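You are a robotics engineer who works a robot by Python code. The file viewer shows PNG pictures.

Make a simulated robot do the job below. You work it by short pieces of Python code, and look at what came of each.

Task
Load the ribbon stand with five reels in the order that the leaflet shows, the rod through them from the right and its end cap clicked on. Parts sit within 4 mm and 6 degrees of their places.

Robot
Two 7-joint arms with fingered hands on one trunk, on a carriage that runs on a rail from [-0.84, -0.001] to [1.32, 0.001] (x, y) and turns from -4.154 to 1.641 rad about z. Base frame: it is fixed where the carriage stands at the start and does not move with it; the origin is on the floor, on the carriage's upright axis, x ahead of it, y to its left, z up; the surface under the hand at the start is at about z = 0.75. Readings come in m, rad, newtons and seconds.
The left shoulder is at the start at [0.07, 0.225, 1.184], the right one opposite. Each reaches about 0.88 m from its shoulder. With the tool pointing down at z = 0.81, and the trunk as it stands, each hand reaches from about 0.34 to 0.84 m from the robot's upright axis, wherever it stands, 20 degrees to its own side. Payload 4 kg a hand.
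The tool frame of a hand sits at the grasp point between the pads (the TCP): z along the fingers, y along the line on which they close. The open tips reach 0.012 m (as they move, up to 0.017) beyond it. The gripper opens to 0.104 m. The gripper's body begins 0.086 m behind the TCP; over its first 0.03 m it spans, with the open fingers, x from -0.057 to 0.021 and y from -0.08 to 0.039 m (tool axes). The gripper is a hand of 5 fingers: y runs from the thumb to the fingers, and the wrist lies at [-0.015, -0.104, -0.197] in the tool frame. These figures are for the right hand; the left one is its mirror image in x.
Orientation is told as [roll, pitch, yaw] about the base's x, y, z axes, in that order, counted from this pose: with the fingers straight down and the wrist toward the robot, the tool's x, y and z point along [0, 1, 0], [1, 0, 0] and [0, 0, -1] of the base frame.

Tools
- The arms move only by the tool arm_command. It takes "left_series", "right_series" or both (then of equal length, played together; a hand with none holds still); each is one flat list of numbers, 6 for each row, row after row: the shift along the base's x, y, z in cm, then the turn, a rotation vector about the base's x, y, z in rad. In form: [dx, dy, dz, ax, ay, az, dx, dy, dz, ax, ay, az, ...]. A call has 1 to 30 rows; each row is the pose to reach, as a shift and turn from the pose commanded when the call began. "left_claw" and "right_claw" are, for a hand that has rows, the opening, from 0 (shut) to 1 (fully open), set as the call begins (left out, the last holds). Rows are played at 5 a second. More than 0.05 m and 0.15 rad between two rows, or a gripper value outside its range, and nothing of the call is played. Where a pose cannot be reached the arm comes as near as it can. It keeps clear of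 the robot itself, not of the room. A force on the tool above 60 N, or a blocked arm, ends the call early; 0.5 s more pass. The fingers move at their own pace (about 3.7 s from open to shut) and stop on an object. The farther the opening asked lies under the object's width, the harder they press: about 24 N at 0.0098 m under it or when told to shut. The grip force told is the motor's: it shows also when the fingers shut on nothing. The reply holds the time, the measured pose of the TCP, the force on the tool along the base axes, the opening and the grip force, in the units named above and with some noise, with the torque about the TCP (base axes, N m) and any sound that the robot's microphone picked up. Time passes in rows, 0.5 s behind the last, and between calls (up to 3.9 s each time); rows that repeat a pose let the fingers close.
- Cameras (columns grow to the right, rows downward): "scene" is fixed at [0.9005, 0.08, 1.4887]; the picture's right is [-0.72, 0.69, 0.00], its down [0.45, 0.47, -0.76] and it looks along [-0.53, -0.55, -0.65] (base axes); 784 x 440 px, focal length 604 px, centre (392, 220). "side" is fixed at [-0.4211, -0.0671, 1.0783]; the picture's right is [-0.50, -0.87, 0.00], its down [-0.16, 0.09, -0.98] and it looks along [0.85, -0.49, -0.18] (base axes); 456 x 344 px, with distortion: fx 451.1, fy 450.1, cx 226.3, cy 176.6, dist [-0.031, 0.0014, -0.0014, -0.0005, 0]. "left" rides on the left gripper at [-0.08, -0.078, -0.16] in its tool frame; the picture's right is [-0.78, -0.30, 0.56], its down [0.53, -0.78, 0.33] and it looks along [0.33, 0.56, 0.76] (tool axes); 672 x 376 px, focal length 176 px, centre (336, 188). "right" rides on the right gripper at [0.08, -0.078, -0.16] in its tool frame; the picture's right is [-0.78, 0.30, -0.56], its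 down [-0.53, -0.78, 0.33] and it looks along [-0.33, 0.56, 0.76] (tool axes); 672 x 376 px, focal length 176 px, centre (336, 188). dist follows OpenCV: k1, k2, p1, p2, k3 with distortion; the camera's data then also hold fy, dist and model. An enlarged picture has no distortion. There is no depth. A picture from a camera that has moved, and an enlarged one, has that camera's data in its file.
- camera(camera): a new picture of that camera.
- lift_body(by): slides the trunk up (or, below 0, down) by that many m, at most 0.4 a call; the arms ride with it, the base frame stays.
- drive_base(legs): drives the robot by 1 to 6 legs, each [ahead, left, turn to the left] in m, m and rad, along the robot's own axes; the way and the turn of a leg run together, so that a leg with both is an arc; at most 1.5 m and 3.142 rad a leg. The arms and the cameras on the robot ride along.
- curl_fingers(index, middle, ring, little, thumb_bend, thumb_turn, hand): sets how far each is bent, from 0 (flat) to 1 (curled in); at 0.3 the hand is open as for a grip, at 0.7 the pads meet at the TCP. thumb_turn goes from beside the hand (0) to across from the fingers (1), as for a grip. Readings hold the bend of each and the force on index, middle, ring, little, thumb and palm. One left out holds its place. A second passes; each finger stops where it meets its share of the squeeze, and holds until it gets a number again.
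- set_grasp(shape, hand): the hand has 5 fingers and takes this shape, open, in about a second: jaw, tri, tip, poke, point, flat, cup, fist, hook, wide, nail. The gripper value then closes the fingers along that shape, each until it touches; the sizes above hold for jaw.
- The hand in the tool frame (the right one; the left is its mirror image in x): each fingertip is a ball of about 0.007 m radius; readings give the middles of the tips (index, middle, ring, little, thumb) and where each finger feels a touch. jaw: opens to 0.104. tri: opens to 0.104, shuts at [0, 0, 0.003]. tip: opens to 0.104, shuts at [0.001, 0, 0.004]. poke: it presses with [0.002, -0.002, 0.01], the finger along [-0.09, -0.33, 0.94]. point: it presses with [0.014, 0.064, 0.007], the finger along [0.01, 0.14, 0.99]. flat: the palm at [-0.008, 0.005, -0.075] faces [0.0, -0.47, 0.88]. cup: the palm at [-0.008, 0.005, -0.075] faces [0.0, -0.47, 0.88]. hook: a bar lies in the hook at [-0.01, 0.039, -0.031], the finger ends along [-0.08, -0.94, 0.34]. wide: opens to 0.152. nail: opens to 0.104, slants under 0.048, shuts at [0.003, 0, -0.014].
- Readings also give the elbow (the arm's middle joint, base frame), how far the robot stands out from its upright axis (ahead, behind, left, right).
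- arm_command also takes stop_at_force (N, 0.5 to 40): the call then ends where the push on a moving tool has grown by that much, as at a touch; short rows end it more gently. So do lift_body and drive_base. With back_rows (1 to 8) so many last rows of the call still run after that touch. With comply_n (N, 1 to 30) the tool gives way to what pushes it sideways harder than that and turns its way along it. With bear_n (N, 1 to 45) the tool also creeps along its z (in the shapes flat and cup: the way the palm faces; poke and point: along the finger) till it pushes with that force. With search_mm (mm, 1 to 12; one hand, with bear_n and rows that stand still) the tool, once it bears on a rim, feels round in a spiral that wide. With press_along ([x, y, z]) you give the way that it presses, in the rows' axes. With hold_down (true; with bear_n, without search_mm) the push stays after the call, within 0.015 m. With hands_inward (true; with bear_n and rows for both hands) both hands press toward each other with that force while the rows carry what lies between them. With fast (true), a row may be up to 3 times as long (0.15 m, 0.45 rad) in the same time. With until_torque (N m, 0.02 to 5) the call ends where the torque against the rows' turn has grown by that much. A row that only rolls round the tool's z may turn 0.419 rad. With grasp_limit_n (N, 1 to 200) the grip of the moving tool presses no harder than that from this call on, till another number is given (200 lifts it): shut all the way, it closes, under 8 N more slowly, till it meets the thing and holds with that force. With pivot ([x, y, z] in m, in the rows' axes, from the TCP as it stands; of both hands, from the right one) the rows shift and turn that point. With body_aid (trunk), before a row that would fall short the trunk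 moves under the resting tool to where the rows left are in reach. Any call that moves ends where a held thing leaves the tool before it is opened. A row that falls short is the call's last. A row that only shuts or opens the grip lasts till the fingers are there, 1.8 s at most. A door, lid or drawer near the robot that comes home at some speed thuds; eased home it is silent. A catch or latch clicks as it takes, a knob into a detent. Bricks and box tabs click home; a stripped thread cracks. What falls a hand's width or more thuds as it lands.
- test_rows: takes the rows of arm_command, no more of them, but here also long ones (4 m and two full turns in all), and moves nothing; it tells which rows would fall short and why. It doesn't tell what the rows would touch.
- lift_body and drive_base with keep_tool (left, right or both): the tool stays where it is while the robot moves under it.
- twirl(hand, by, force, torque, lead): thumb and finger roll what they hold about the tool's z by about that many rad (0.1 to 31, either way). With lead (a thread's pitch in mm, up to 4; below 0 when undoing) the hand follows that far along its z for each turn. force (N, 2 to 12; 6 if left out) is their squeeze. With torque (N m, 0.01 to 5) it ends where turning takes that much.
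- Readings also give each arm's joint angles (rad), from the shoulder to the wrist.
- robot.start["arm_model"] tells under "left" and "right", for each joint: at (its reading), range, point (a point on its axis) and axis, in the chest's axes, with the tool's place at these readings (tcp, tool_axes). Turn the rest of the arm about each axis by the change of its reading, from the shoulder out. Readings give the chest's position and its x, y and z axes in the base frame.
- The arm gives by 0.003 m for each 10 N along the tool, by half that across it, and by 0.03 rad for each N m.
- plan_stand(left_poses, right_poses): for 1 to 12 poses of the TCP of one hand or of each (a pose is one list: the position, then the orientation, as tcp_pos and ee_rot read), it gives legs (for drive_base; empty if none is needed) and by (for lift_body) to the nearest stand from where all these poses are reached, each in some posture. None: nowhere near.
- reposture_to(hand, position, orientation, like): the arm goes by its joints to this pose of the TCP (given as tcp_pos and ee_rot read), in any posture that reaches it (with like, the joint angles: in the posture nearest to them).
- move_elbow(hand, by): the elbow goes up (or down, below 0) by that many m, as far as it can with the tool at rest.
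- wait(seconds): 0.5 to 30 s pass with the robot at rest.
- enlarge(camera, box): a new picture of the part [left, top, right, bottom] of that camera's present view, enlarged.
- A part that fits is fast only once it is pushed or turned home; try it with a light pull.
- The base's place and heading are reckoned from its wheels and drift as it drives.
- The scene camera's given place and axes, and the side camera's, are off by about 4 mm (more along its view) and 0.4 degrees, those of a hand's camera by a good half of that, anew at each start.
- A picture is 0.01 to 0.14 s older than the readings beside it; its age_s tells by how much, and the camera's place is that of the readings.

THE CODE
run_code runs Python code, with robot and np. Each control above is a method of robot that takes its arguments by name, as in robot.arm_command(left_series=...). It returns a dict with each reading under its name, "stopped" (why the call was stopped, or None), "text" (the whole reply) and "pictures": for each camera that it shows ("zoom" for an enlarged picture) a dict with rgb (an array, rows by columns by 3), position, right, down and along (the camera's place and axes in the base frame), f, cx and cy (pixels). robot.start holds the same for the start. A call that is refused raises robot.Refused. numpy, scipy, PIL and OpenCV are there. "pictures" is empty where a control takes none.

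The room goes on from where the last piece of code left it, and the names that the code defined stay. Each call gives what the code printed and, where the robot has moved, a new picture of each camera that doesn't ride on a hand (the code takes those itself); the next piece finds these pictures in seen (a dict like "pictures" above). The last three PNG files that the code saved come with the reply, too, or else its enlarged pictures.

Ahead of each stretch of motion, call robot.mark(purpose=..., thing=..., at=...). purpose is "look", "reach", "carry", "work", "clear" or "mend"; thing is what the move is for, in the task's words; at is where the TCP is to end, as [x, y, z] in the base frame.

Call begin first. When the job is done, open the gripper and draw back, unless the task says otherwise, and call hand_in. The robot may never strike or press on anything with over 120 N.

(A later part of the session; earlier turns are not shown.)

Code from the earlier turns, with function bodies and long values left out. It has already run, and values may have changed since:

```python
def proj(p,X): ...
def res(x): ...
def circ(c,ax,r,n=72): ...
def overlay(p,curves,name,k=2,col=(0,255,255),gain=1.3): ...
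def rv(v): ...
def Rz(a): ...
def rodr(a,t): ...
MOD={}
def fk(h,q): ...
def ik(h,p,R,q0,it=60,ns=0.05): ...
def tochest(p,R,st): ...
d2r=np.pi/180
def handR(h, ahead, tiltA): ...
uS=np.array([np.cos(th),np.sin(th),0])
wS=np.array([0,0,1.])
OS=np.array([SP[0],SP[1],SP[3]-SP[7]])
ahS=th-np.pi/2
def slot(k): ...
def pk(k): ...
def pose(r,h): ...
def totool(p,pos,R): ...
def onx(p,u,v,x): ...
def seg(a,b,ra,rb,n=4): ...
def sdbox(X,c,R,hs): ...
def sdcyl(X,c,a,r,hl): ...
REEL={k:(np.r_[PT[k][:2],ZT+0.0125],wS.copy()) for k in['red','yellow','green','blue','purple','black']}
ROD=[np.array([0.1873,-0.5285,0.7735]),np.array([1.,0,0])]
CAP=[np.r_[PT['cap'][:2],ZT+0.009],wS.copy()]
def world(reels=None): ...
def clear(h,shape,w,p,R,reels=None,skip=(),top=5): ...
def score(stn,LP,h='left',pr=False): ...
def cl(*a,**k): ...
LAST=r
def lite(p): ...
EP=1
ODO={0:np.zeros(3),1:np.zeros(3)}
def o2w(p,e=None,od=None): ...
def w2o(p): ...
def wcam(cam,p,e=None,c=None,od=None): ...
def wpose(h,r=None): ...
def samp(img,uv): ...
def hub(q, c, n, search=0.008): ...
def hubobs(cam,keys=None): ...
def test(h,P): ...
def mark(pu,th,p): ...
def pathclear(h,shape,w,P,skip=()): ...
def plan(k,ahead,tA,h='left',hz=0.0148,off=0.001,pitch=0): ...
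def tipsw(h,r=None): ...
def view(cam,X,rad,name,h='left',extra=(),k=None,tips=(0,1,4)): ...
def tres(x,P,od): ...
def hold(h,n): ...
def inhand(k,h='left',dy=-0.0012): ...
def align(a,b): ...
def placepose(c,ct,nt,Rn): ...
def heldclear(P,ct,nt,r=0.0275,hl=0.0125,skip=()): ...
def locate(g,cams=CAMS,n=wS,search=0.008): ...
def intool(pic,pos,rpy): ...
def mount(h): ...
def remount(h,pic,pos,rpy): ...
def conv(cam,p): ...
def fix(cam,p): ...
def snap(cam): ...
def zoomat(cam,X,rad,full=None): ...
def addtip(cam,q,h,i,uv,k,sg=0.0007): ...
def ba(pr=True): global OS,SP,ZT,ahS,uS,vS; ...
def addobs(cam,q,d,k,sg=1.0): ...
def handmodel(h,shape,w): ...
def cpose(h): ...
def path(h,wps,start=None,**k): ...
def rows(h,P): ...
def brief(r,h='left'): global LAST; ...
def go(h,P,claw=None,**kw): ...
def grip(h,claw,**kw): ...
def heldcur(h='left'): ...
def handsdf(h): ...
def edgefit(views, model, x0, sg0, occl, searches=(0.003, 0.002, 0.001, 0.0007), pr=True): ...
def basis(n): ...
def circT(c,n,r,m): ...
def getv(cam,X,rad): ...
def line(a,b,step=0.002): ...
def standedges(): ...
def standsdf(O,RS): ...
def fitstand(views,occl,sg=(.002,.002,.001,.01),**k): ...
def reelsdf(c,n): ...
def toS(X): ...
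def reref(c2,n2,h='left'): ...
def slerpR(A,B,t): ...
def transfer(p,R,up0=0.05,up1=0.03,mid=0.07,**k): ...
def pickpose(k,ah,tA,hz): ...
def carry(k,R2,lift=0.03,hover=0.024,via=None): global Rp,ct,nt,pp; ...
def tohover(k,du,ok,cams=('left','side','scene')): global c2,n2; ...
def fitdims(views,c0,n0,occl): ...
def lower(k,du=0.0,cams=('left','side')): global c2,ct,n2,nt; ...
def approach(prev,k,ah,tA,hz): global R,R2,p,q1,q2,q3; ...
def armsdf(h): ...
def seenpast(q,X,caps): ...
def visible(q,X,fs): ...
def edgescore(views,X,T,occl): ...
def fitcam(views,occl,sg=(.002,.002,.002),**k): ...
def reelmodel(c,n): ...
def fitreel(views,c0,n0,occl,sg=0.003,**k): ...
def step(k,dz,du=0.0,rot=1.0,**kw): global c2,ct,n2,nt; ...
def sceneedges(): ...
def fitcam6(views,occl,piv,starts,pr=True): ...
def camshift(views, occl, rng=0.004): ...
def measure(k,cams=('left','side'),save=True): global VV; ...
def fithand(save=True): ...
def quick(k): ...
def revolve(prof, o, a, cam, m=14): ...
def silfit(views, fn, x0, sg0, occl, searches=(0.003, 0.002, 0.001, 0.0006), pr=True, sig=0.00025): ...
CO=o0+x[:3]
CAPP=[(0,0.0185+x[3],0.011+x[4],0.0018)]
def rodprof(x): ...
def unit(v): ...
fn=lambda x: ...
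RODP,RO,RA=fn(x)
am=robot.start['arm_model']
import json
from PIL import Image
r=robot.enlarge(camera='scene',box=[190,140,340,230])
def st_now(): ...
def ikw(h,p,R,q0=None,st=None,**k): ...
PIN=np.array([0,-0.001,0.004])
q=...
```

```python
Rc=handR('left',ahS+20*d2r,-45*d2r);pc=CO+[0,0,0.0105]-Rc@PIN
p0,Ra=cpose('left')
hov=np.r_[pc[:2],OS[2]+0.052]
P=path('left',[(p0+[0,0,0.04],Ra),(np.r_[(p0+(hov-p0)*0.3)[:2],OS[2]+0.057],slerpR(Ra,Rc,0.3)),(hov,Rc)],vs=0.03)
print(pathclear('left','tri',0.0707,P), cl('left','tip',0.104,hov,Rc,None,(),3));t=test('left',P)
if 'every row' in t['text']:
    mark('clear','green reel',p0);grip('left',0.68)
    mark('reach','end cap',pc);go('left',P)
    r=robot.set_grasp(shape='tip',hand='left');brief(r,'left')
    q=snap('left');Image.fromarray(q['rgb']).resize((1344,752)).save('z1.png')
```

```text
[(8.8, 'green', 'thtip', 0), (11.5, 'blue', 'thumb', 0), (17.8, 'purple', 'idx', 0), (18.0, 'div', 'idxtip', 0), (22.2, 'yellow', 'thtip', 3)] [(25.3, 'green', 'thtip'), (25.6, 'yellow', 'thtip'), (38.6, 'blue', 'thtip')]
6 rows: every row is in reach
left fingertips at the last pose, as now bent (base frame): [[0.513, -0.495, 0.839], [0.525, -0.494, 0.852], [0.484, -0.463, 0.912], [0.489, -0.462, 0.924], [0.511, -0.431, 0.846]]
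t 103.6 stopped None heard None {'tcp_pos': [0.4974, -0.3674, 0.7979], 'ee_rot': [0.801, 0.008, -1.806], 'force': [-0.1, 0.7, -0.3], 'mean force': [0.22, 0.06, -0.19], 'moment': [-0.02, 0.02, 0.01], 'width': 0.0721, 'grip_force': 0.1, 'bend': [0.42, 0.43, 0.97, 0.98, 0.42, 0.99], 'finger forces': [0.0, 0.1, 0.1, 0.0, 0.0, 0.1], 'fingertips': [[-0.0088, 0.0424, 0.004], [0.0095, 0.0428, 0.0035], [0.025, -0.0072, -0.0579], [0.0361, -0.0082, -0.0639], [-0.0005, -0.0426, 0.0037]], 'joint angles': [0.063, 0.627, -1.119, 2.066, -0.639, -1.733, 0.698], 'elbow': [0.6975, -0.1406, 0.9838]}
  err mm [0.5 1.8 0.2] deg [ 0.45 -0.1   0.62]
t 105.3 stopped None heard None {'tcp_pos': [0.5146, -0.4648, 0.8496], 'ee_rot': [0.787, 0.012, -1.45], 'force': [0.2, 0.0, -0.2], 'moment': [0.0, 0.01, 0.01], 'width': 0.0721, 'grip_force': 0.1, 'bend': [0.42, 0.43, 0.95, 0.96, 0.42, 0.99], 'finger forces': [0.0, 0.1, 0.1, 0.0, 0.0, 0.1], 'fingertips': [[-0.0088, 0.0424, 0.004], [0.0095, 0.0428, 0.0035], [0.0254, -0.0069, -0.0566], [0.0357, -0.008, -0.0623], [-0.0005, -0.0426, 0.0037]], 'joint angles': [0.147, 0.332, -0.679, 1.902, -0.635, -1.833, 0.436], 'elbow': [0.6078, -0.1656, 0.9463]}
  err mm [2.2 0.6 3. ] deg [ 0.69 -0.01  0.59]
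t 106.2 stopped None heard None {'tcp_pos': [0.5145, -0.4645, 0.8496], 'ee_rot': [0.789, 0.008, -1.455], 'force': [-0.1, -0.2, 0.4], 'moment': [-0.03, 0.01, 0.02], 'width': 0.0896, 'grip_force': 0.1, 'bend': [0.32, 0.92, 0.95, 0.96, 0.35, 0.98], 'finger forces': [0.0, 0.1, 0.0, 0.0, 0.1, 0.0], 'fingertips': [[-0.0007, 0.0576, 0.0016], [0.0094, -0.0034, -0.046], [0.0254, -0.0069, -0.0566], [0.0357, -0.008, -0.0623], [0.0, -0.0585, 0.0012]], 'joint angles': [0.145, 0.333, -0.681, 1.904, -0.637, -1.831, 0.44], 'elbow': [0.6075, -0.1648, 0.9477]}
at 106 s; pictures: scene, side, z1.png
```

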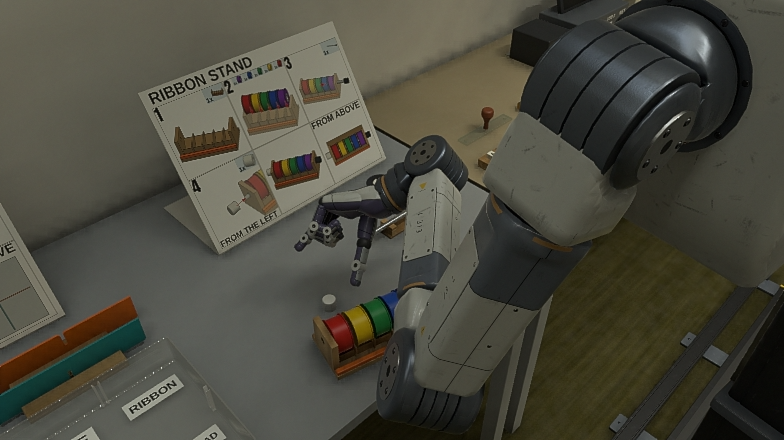

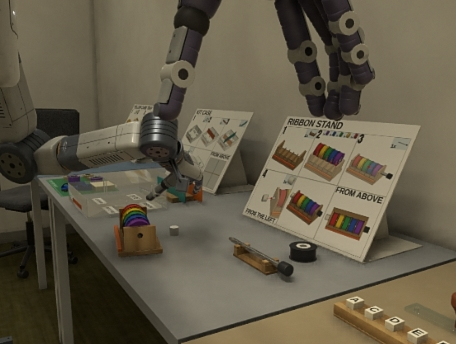

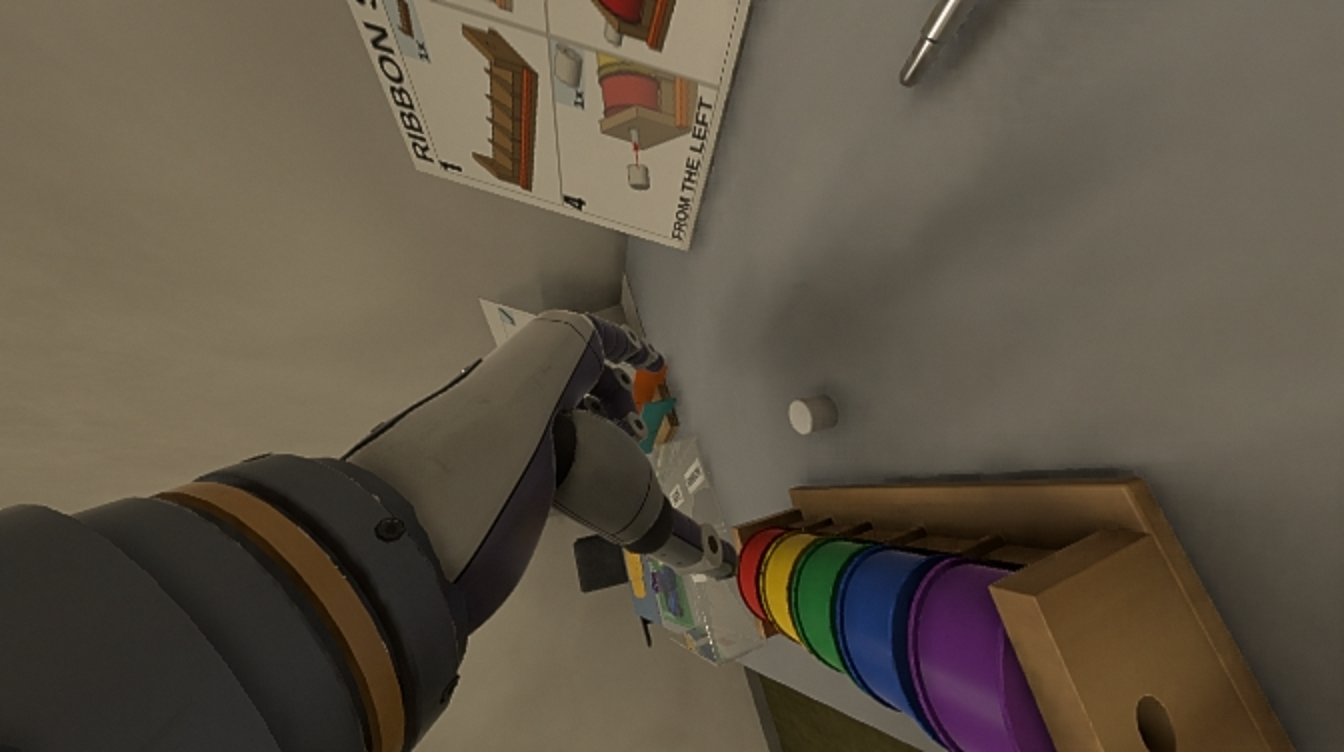

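```python
q=getv('left',RO+RA*0.172,0.022);Image.fromarray(q['rgb']).resize((1344,752)).save('z3.png')
p0,Ra=cpose('left');pe=pc+[-0.001,0,0.010]
n=13;ss=np.cumsum(np.minimum(1,np.minimum((np.arange(n)+0.6)/4,(np.arange(n)[::-1]+0.6)/2.5)));ss/=ss[-1]
P=[(p0+(pe-p0)*s,Rc) for s in ss]
C=[cl('left','tip',max(0.042,0.104-0.028*0.2*(i)),p,R,None,(),1)[0] for i,(p,R) in enumerate(P)];print(C)
t=test('left',P)
if 'every row' in t['text'] and min(C)[0]>6:
    go('left',P,claw=0.40)
    ex=[circ(CO+[0,0,0.0192],wS,0.011,40),circ(CO,wS,0.011,40)]
    qs=view('scene',CO+[0,0,0.015],0.04,'z1.png',extra=ex,tips=(0,4));ql=view('left',CO+[0,0,0.015],0.04,'z2.png',extra=ex,tips=(0,4))
```

```text
[(24.4, 'green', 'thtip'), (23.8, 'green', 'thtip'), (22.0, 'yellow', 'thtip'), (19.5, 'yellow', 'thtip'), (17.4, 'yellow', 'thtip'), (16.5, 'yellow', 'thtip'), (16.7, 'yellow', 'thtip'), (18.0, 'yellow', 'thtip'), (19.7, 'base', 'thtip'), (14.7, 'base', 'thtip'), (11.5, 'base', 'thtip'), (10.1, 'cap', 'thtip'), (9.6, 'cap', 'thtip')]
13 rows: every row is in reach
left fingertips at the last pose, as now bent (base frame): [[0.52, -0.522, 0.774], [0.485, -0.464, 0.815], [0.489, -0.461, 0.833], [0.492, -0.459, 0.845], [0.506, -0.406, 0.775]]
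t 111.7 stopped None heard None {'tcp_pos': [0.5105, -0.465, 0.7761], 'ee_rot': [0.789, 0.01, -1.455], 'force': [-0.7, 0.4, -0.2], 'moment': [0.0, -0.02, 0.0], 'width': 0.0413, 'grip_force': 0.1, 'bend': [0.54, 0.93, 0.95, 0.96, 0.55, 1.0], 'finger forces': [0.1, 0.0, 0.0, 0.0, 0.0, 0.0], 'fingertips': [[-0.0007, 0.0278, 0.0042], [0.009, -0.0042, -0.0467], [0.0249, -0.0078, -0.055], [0.0372, -0.0082, -0.0615], [0.0003, -0.0291, 0.0029]], 'joint angles': [0.106, 0.297, -0.7, 1.693, -0.668, -1.67, 0.586], 'elbow': [0.598, -0.1488, 0.945]}
  err mm [-0.9  0.4  1.8] deg [ 0.59 -0.14  0.3 ]
at 112 s; pictures: scene, side, z3.png, z1.png, z2.png
```

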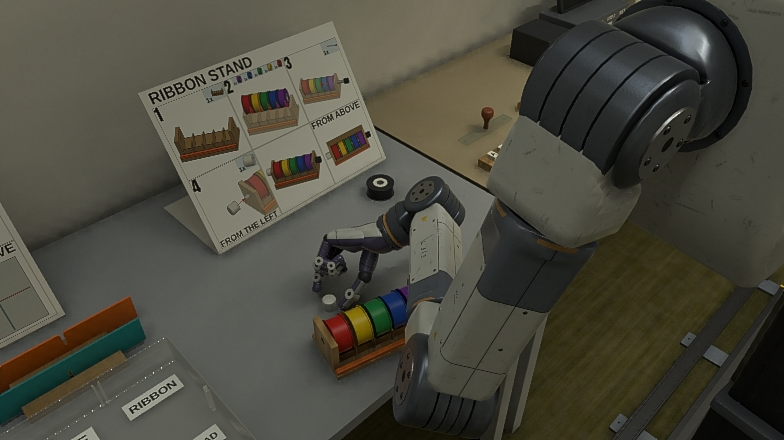

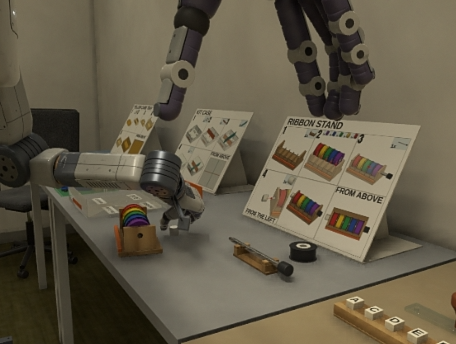

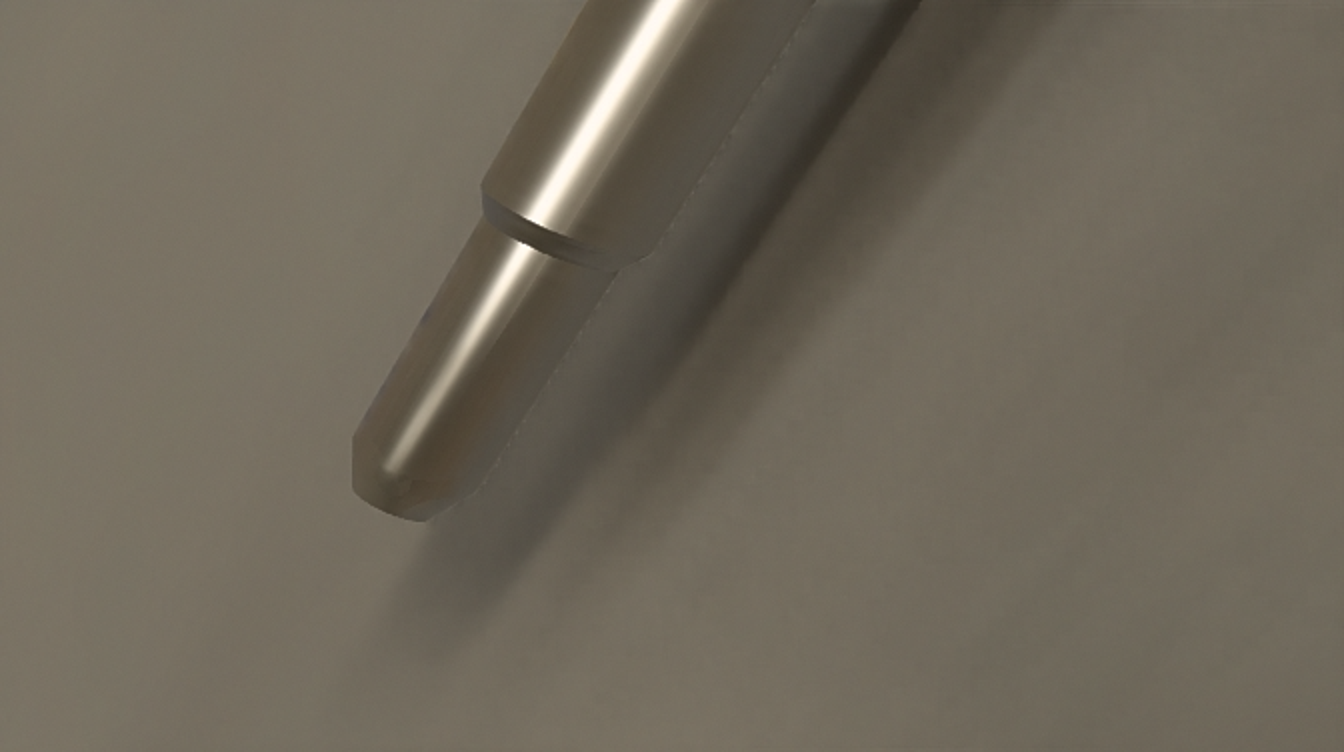

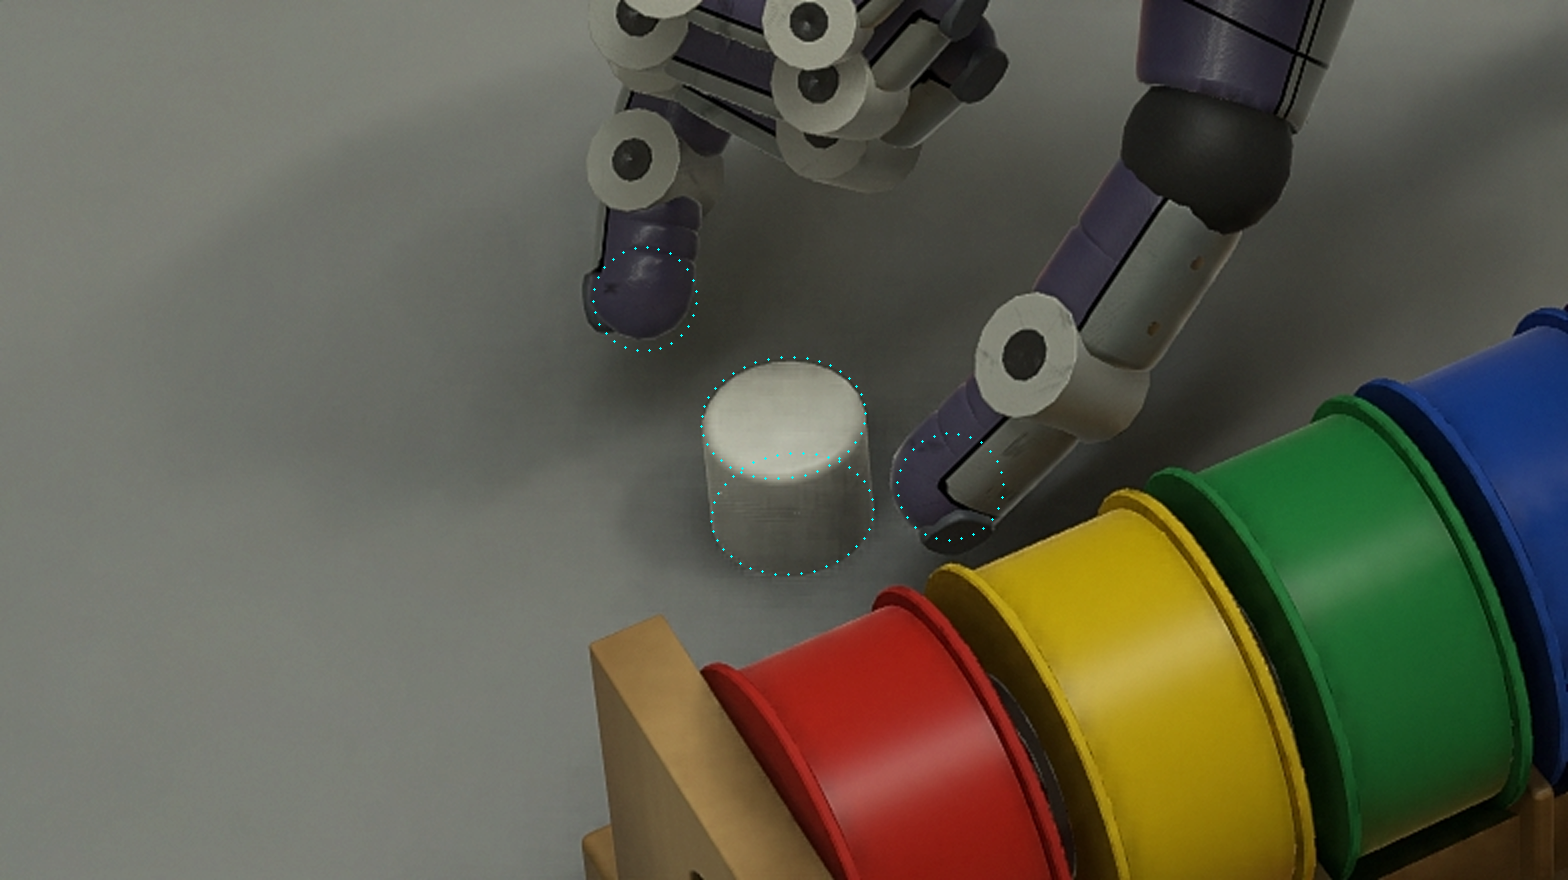

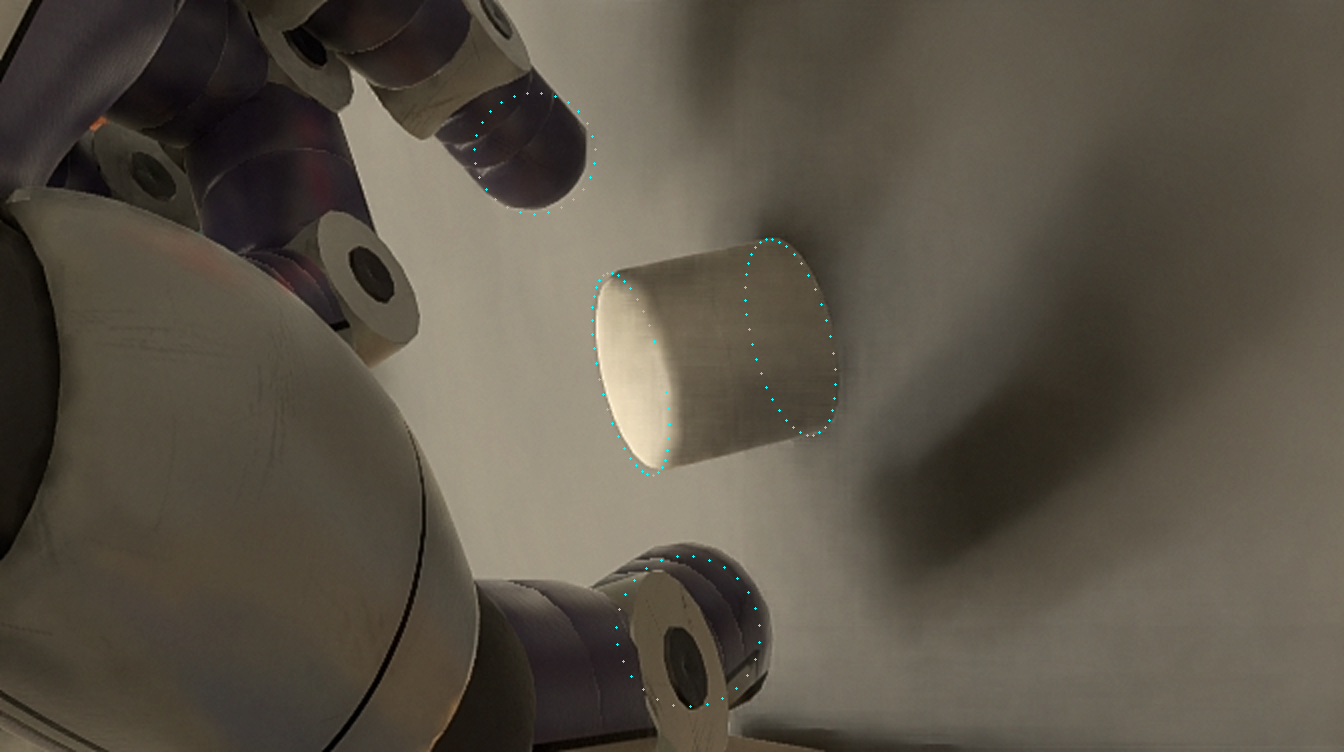

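```python
def tri2(obs):
    A=np.zeros((3,3));b=np.zeros(3)
    for q,uv in obs:
        d=unit(q['along']+q['right']*(uv[0]-q['cx'])/q['f']+q['down']*(uv[1]-q['cy'])/q['f']);M=np.eye(3)-np.outer(d,d);A+=M;b+=M@q['position']
    X=np.linalg.solve(A,b);return X,[((proj(q,X)[0]-uv)*((X-q['position'])@q['along'])/q['f']*1000).round(2) for q,uv in obs]
Xi,e1=tri2([(qs,np.array([642,290])/2),(ql,np.array([532,153])/2)]);Xt,e2=tri2([(qs,np.array([951,484])/2),(ql,np.array([689,627])/2)])
print(Xi,e1,Xt,e2);print(tipsw('left')[[0,4]])
x=silfit([qs,ql],lambda x:(CAPP,CO+x,wS),np.zeros(3),[0.002]*3,[handsdf('left')],searches=(0.001,0.0006))
print('mid-cap',((Xi+Xt)/2-(CO+x))*1000,(tipsw('left')[[0,4]].mean(0)-CO)*1000)
```

```text
[ 0.5158 -0.4904  0.7731] [array([0.22, 0.48]), array([-0.43, -0.32])] [ 0.5087 -0.4338  0.7745] [array([0.04, 0.06]), array([-0.06, -0.05])]
[[ 0.516  -0.49    0.7724]
 [ 0.5091 -0.4335  0.7746]]
  silfit [48, 42] inl 0.89 x [-0.   -0.06 -0.  ]
mid-cap [-2.6212 -0.3064 22.8601] [-2.3558  0.0082 22.5347]
at 112 s; pictures: none, as the robot has not moved
```

```python
p0,Ra=cpose('left');pe=p0+[0.0022,0.0003,-0.0116]
go('left',path('left',[(pe,Rc)],vs=0.004),stop_at_force=3)
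qs=view('scene',CO+[0,0,0.012],0.035,'z1.png',extra=ex,tips=(0,4));ql=view('left',CO+[0,0,0.012],0.04,'z2.png',extra=ex,tips=(0,4))
print((tipsw('left')[[0,4]]-CO)*1000,(tipsw('left')[[0,4]].mean(0)-CO)*1000)
```

```text
t 112.9 stopped None heard None {'tcp_pos': [0.5129, -0.4629, 0.7648], 'ee_rot': [0.789, 0.008, -1.455], 'force': [-1.1, -0.1, 0.2], 'moment': [0.0, 0.01, -0.01], 'width': 0.0413, 'grip_force': 0.1, 'bend': [0.54, 0.93, 0.95, 0.96, 0.55, 1.0], 'finger forces': [0.0, 0.0, 0.0, 0.0, 0.1, 0.0], 'fingertips': [[-0.0007, 0.0278, 0.0042], [0.009, -0.0042, -0.0467], [0.0249, -0.0078, -0.055], [0.0372, -0.0082, -0.0615], [0.0003, -0.0291, 0.0029]], 'joint angles': [0.099, 0.3, -0.7, 1.663, -0.668, -1.642, 0.611], 'elbow': [0.5967, -0.1519, 0.9418]}
  err mm [-0.7  2.2  2.1] deg [ 0.48 -0.15  0.31]
[[  3.4743 -26.1288  10.193 ]
 [ -3.3903  30.3411  12.2737]] [ 0.042   2.1062 11.2334]
at 113 s; pictures: scene, side, z1.png, z2.png
```

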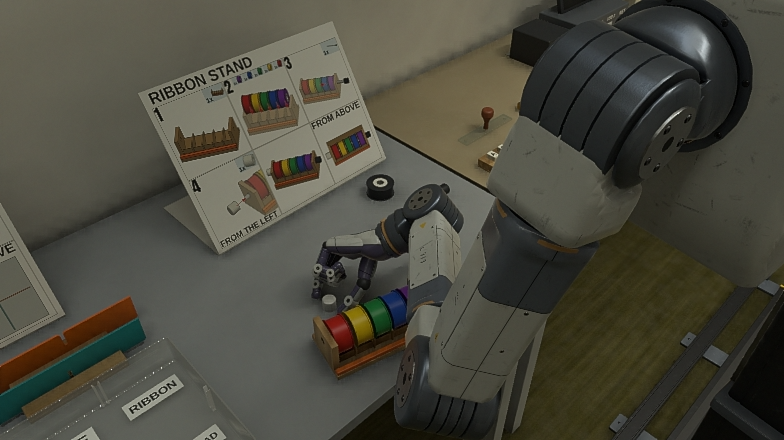

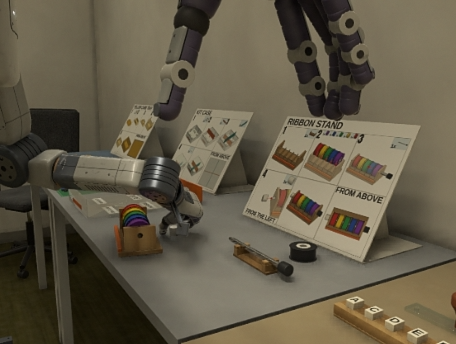

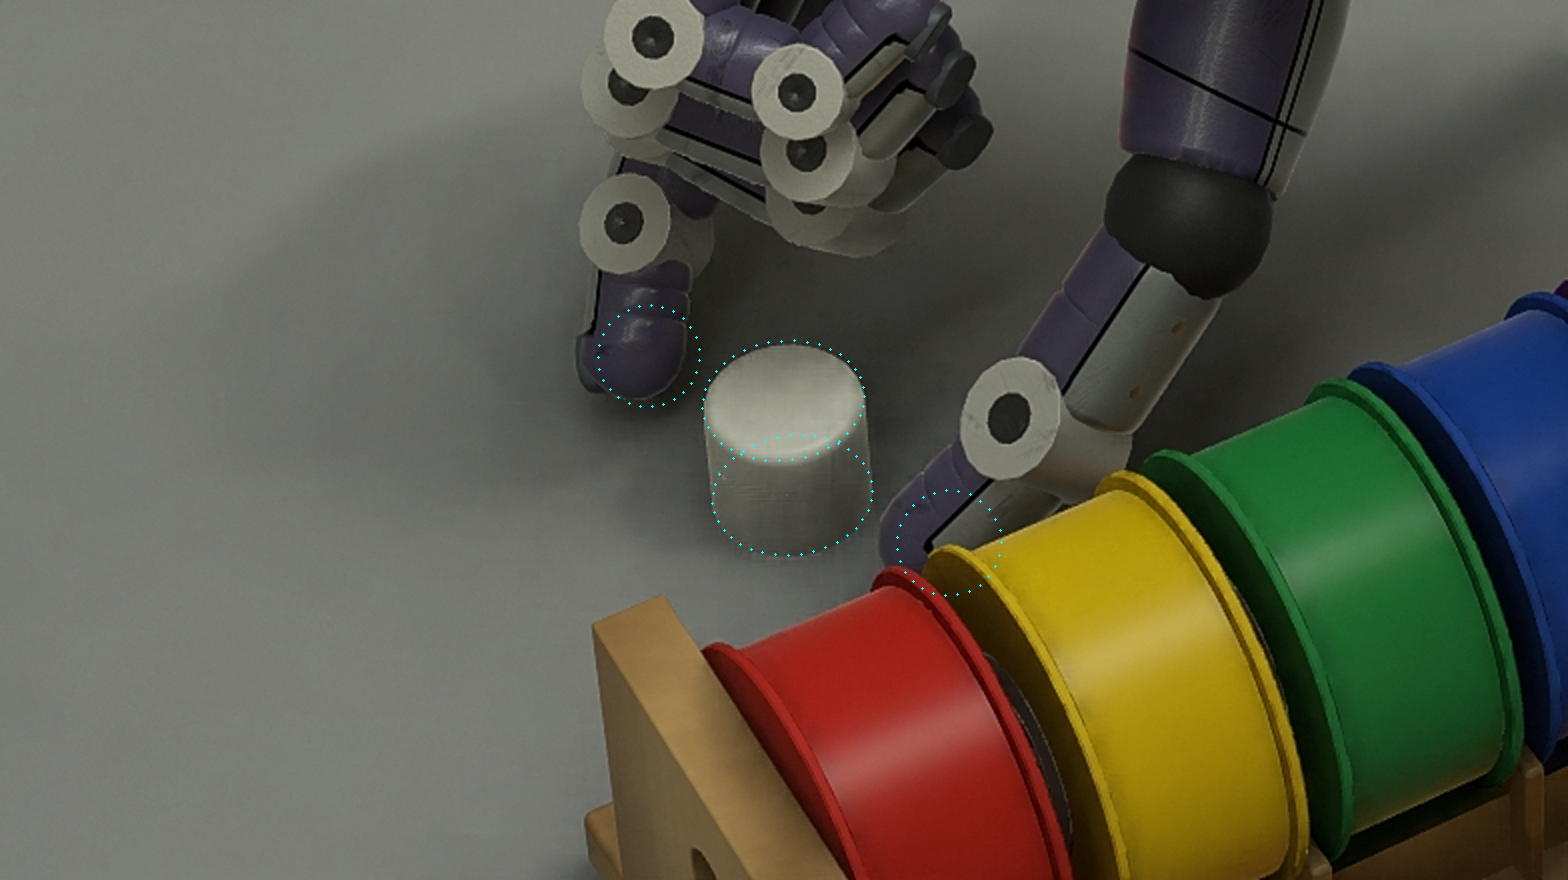

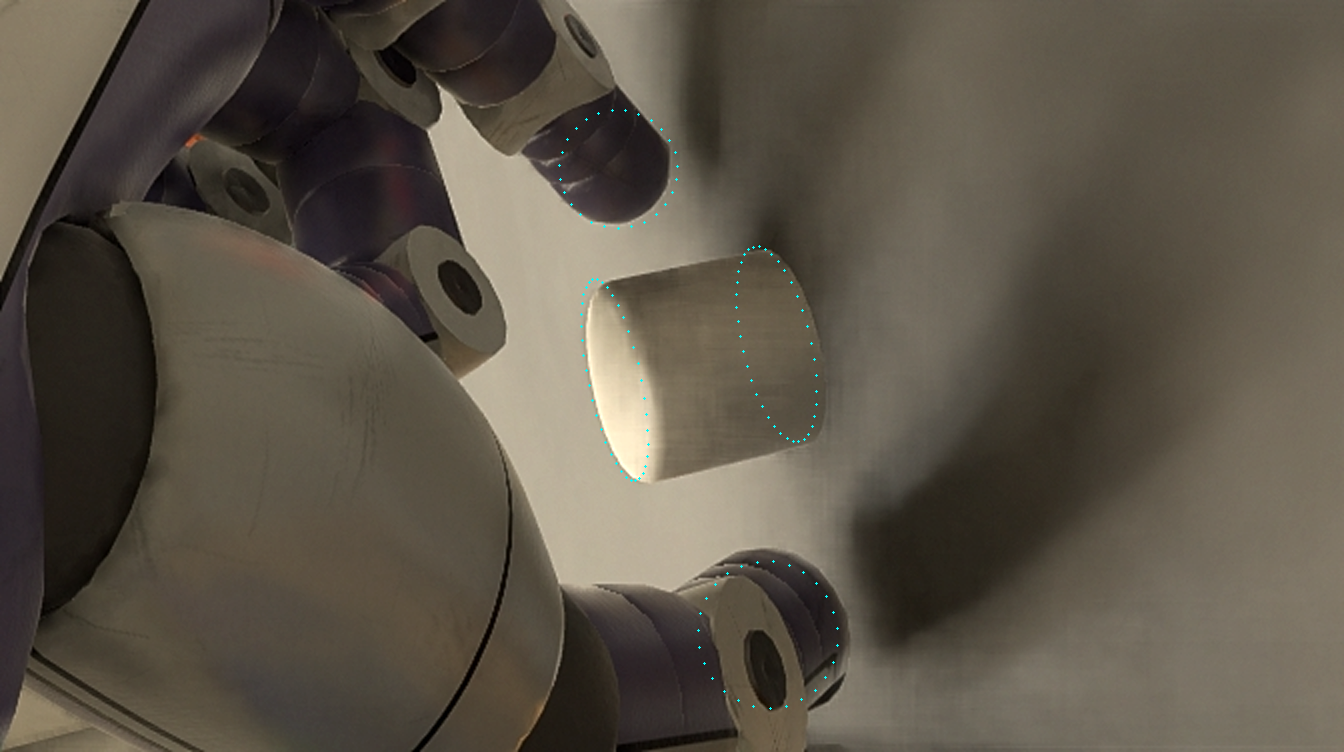

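```python
grip('left',0.0,grasp_limit_n=14)
qs=view('scene',CO+[0,0,0.012],0.035,'z1.png',extra=ex,tips=(0,4));ql=view('left',CO+[0,0,0.012],0.035,'z2.png',extra=ex,tips=(0,4))
print((tipsw('left')[[0,4]]-CO)*1000)
```

```text
t 114.9 stopped None heard None {'tcp_pos': [0.5128, -0.4629, 0.7648], 'ee_rot': [0.789, 0.008, -1.455], 'force': [0.9, 0.3, -1.0], 'mean force': [-0.11, 0.05, -0.01], 'moment': [0.02, -0.04, 0.03], 'width': 0.0174, 'grip_force': 13.6, 'bend': [0.63, 0.97, 0.99, 1.0, 0.64, 1.0], 'finger forces': [12.1, 0.0, 0.1, 0.0, 12.3, 0.0], 'fingertips': [[-0.0006, 0.0156, 0.0033], [0.0086, -0.003, -0.0535], [0.0249, -0.0069, -0.0608], [0.0358, -0.008, -0.0671], [0.0005, -0.0157, 0.0025]], 'touch': [[-0.0003, 0.0104, 0.0029], None, None, None, [0.0002, -0.0095, 0.0031]], 'joint angles': [0.099, 0.3, -0.7, 1.663, -0.668, -1.642, 0.611], 'elbow': [0.5967, -0.1519, 0.9418]}
  err mm [-0.8  2.2  2.1] deg [ 0.48 -0.15  0.31]
[[  1.3849 -14.0849  10.9956]
 [ -2.0659  17.0132  12.5903]]
at 115 s; pictures: scene, side, z1.png, z2.png
```

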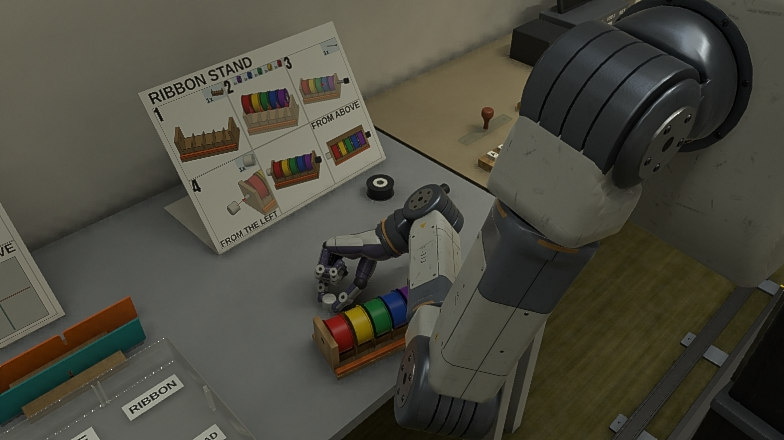

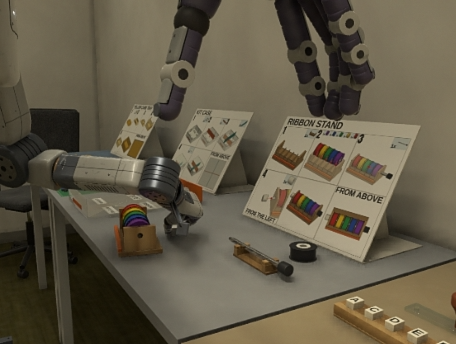

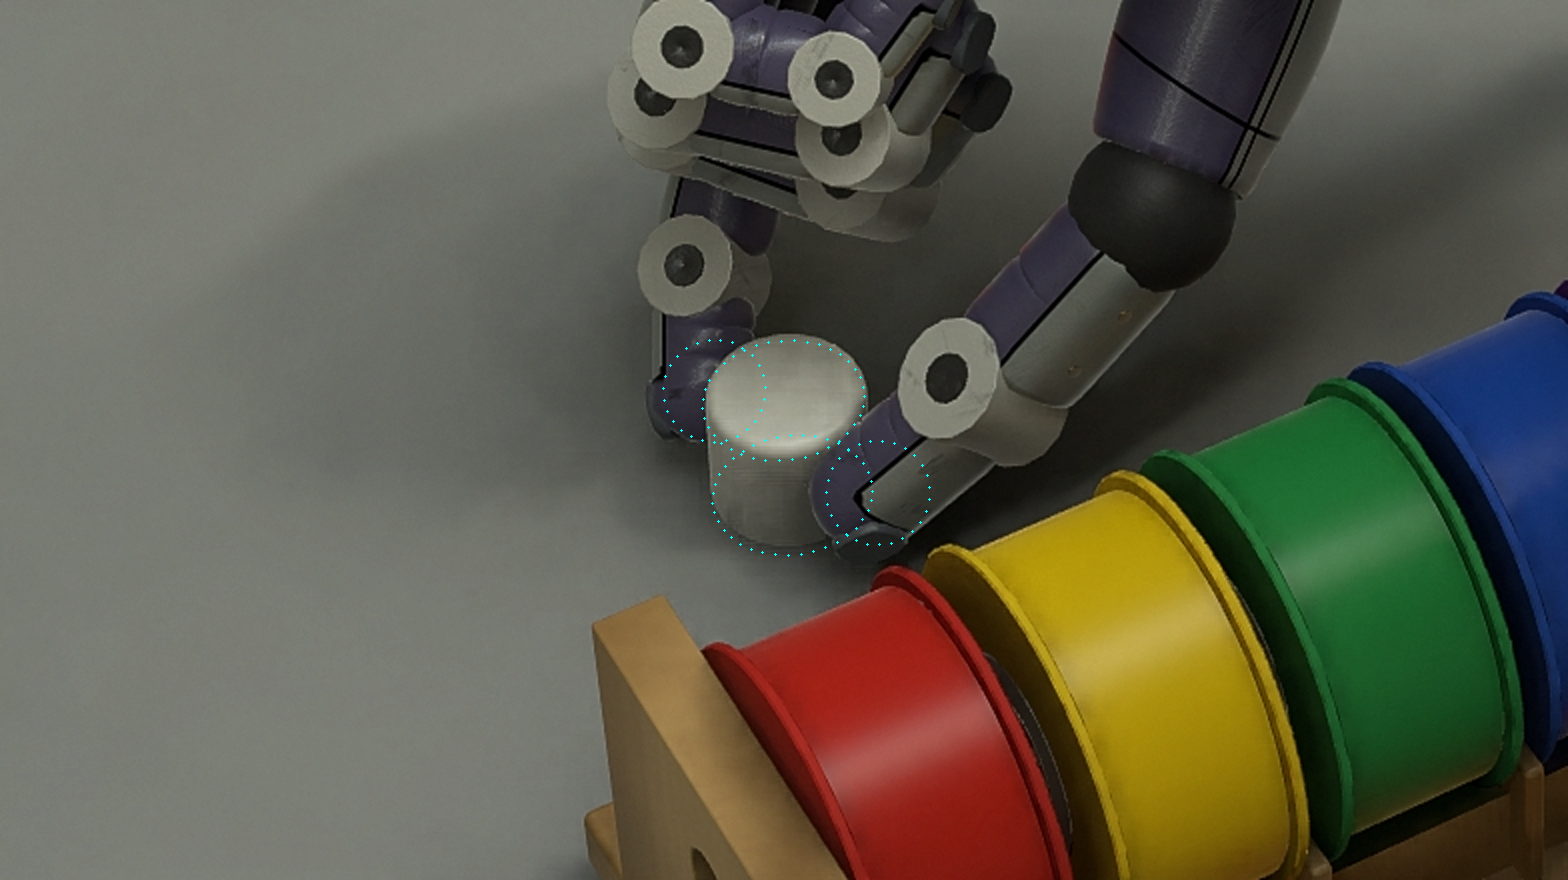

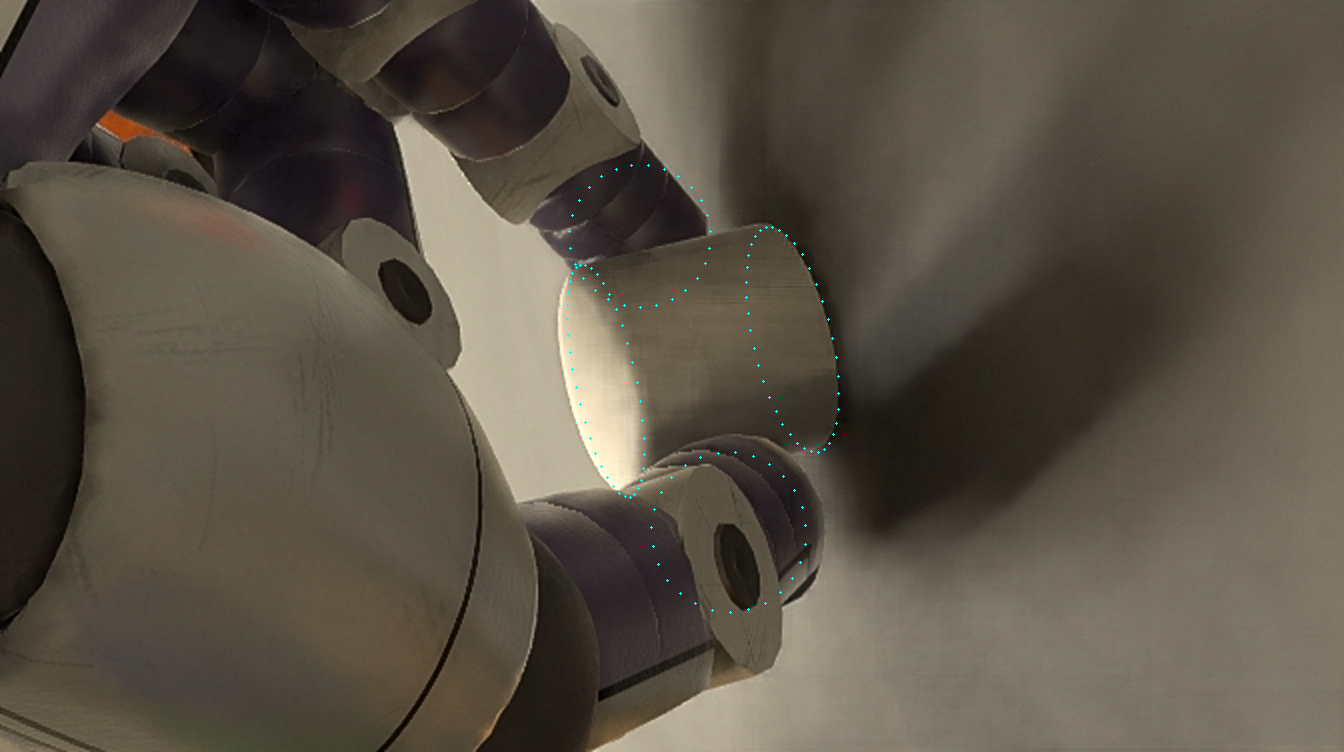

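```python
def fitcap(views,o,a,occl,searches=(0.002,0.001,0.0006),sg=(0.003,0.1)):
    e1=unit(np.cross(a,[0.3,0.9,0.1]));e2=np.cross(a,e1);c=o+a*0.0096
    def fn(x):
        aa=unit(a+x[3]*e1+x[4]*e2);return CAPP,c+x[:3]-aa*0.0096,aa
    x=silfit(views,fn,np.zeros(5),[sg[0]]*3+[sg[1]]*2,occl,searches=searches);return fn(x)[1:]
def capcur(o,a): return [circ(o,a,0.011,44),circ(o+0.0182*a,a,0.011,44),circ(o,a,0.004,20)]
pl,Rl=wpose('left');dl=np.array([0.0003,-0.0012,0.0004]);ql['position']=ql['position']+dl
o,a=fitcap([qs,ql],CO+[-0.001,0,0.0005],wS,[handsdf('left')]);print(o,a)
CT=(Rl.T@(o-pl-dl),Rl.T@a);print(CT)
overlay(qs,capcur(o,a),'z1.png',2);overlay(ql,capcur(o,a),'z2.png',2)
def circle(h,p,R,st,seeds):
    out=[]
    for s in seeds:
        q,e=ikw(h,p,R,s,st,it=30,ns=0.03)
        rg=MOD[h][5]
        if e<1e-3: out.append((float(np.minimum(q-rg[:,0],rg[:,1]-q).min().round(2)),q))
    return max(out,key=lambda o:o[0]) if out else (-1,None)
sr=[[0.3,0.6,-0.6,1.7,0.25,-1.0,0.7],[1.0,0.4,-1.2,1.7,0.6,-1.3,1.2]];sl_=[[0.1,1.3,-1,1.6,0,0.5,1.8]]
KR=[(np.array([0.24,-0.5277,0.777]),handR('right',-np.pi/2,0)),(OS-0.23*uS,handR('right',ahS,0)),(OS-0.105*uS,handR('right',ahS,0)),(OS-0.105*uS,handR('right',ahS,35*d2r))]
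KL=[(OS+0.10*uS,handR('left',ahS,45*d2r))]
for st in[(0.297,-1.673,1.268),(0.297,-1.673,1.2),(0.297,-1.45,1.268),(0.297,-1.3,1.268),(0.297,-1.15,1.268),(0.38,-1.673,1.268),(0.38,-1.45,1.268),(0.45,-1.673,1.268),(0.45,-1.45,1.268)]:
    print(st)
    for h,K,s in(('right',KR,sr),('left',KL,sl_)):
        for p,R in K:
            m,q=circle(h,p,R,st,s);print('   ',h,m,None if q is None else (q.round(2),fk(h,q)[2][3].round(2)))
```

```text
silfit [36, 45] inl 0.74 x [  0.34  -1.16   0.5  123.14  -5.25]
[ 0.5153 -0.4633  0.752 ] [-0.1143  0.0436  0.9925]
(array([-0.0077,  0.0019,  0.0109]), array([ 0.6276, -0.0646, -0.7759]))
(0.297, -1.673, 1.268)
    right 0.72 (array([ 0.74,  0.32, -1.37,  1.53,  0.19, -1.18,  1.24]), array([ 0.3 , -0.31, -0.24]))
    right 0.47 (array([-0.11,  0.14, -1.02,  2.  , -0.61, -1.54,  1.08]), array([ 0.04, -0.25, -0.34]))
    right 0.23 (array([ 0.04, -0.17, -1.14,  1.63, -0.65, -1.58,  1.19]), array([ 0.09, -0.15, -0.33]))
    right 0.64 (array([ 0.22,  0.24, -1.36,  1.84, -0.43, -1.12,  1.87]), array([ 0.15, -0.29, -0.33]))
    left 0.91 (array([ 0.09,  1.35, -1.04,  1.6 ,  0.05,  0.49,  1.78]), array([ 0.09,  0.55, -0.09]))
(0.297, -1.673, 1.2)
    right 0.69 (array([ 0.85,  0.36, -1.37,  1.69,  0.29, -1.32,  1.23]), array([ 0.32, -0.33, -0.21]))
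    right 0.26 (array([-0.05,  0.09, -1.04,  2.16, -0.6 , -1.74,  0.98]), array([ 0.06, -0.24, -0.34]))
    right 0.19 (array([ 0.09, -0.21, -1.15,  1.78, -0.63, -1.77,  1.09]), array([ 0.11, -0.14, -0.33]))
    right 0.49 (array([ 0.3 ,  0.23, -1.38,  2.02, -0.34, -1.32,  1.81]), array([ 0.17, -0.28, -0.32]))
    left 0.72 (array([ 0.07,  1.54, -0.99,  1.79,  0.12,  0.45,  1.81]), array([ 0.08,  0.56, -0.03]))
(0.297, -1.45, 1.268)
    right 0.78 (array([ 0.66,  0.58, -1.3 ,  1.71,  0.16, -1.23,  1.38]), array([ 0.26, -0.39, -0.23]))
    right 0.41 (array([-0.21,  0.21, -0.9 ,  2.1 , -0.64, -1.58,  1.19]), array([ 0.01, -0.28, -0.33]))
    right 0.32 (array([ 0.  , -0.08, -1.01,  1.76, -0.67, -1.65,  1.25]), array([ 0.08, -0.18, -0.34]))
    right 0.57 (array([ 0.15,  0.36, -1.29,  1.94, -0.51, -1.21,  2.  ]), array([ 0.12, -0.33, -0.32]))
    left 0.78 (array([ 0.56,  1.14, -1.33,  1.51, -0.45,  0.51,  2.23]), array([ 0.16,  0.53, -0.13]))
(0.297, -1.3, 1.268)
    right 0.69 (array([ 0.15,  0.49, -0.62,  1.82, -0.05, -1.27,  1.  ]), array([ 0.13, -0.37, -0.3 ]))
    right 0.35 (array([-0.29,  0.26, -0.81,  2.17, -0.67, -1.6 ,  1.27]), array([-0.01, -0.3 , -0.32]))
    right 0.32 (array([-0.04, -0.02, -0.92,  1.84, -0.69, -1.69,  1.29]), array([ 0.07, -0.2 , -0.34]))
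    right 0.51 (array([-0.33,  0.18, -0.75,  2.  , -0.66, -0.96,  1.63]), array([-0.03, -0.27, -0.32]))
    left 0.63 (array([ 0.75,  0.96, -1.46,  1.42, -0.6 ,  0.56,  2.37]), array([ 0.22,  0.49, -0.15]))
(0.297, -1.15, 1.268)
    right 0.6 (array([ 0.01,  0.61, -0.5 ,  1.92, -0.04, -1.27,  1.11]), array([ 0.09, -0.41, -0.28]))
    right 0.29 (array([-0.39,  0.31, -0.73,  2.23, -0.68, -1.62,  1.36]), array([-0.04, -0.32, -0.31]))
    right 0.28 (array([-0.1 ,  0.04, -0.83,  1.93, -0.7 , -1.72,  1.33]), array([ 0.05, -0.22, -0.34]))
    right 0.45 (array([-0.42,  0.21, -0.66,  2.06, -0.72, -0.97,  1.73]), array([-0.05, -0.28, -0.31]))
    left 0.56 (array([ 0.87,  0.76, -1.54,  1.3 , -0.69,  0.63,  2.44]), array([ 0.27,  0.45, -0.17]))
(0.38, -1.673, 1.268)
    right 0.9 (array([ 0.72,  0.52, -1.32,  1.62,  0.24, -1.08,  1.16]), array([ 0.27, -0.38, -0.23]))
    right 0.36 (array([-0.16,  0.35, -0.89,  2.15, -0.47, -1.46,  1.06]), array([ 0.03, -0.33, -0.32]))
    right 0.43 (array([-0.01,  0.03, -1.04,  1.86, -0.58, -1.56,  1.1 ]), array([ 0.08, -0.22, -0.34]))
    right 0.52 (array([-0.23,  0.25, -0.82,  1.99, -0.34, -0.85,  1.31]), array([ 0.01, -0.3 , -0.33]))
    left 0.75 (array([ 0.17,  1.27, -1.1 ,  1.76,  0.02,  0.24,  1.79]), array([ 0.1 ,  0.54, -0.11]))
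(0.38, -1.45, 1.268)
    right 0.73 (array([ 0.2 ,  0.55, -0.64,  1.79,  0.08, -1.16,  0.88]), array([ 0.14, -0.39, -0.29]))
    right 0.27 (array([-0.31,  0.44, -0.76,  2.24, -0.52, -1.48,  1.21]), array([-0.01, -0.36, -0.3 ]))
    right 0.4 (array([-0.09,  0.12, -0.92,  1.98, -0.62, -1.61,  1.19]), array([ 0.05, -0.25, -0.34]))
    right 0.43 (array([-0.38,  0.31, -0.68,  2.08, -0.46, -0.85,  1.47]), array([-0.04, -0.32, -0.31]))
    left 0.72 (array([ 0.7 ,  1.06, -1.54,  1.67, -0.44,  0.26,  2.28]), array([ 0.19,  0.51, -0.14]))
(0.45, -1.673, 1.268)
    right 0.87 (array([ 0.36,  0.49, -0.75,  1.64,  0.21, -1.06,  0.68]), array([ 0.19, -0.37, -0.28]))
    right 0.29 (array([-0.21,  0.54, -0.76,  2.23, -0.33, -1.36,  1.06]), array([ 0.02, -0.39, -0.3 ]))
    right 0.49 (array([-0.05,  0.2 , -0.95,  2.01, -0.5 , -1.51,  1.06]), array([ 0.06, -0.28, -0.34]))
    right 0.44 (array([-0.29,  0.4 , -0.68,  2.07, -0.16, -0.78,  1.23]), array([-0.  , -0.35, -0.31]))
    left 0.66 (array([ 0.26,  1.17, -1.19,  1.85,  0.01,  0.05,  1.79]), array([ 0.12,  0.53, -0.14]))
(0.45, -1.45, 1.268)
    right 0.71 (array([ 0.13,  0.71, -0.57,  1.8 ,  0.2 , -1.04,  0.84]), array([ 0.12, -0.44, -0.26]))
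    right 0.2 (array([-0.41,  0.65, -0.62,  2.31, -0.39, -1.36,  1.27]), array([-0.03, -0.42, -0.26]))
    right 0.39 (array([-0.17,  0.29, -0.82,  2.12, -0.53, -1.55,  1.17]), array([ 0.03, -0.31, -0.33]))
    right 0.36 (array([-0.49,  0.45, -0.51,  2.16, -0.31, -0.73,  1.42]), array([-0.06, -0.36, -0.28]))
    left 0.77 (array([ 0.82,  0.95, -1.73,  1.75, -0.27,  0.05,  2.16]), array([ 0.22,  0.49, -0.15]))
at 115 s; pictures: z1.png, z2.png
```

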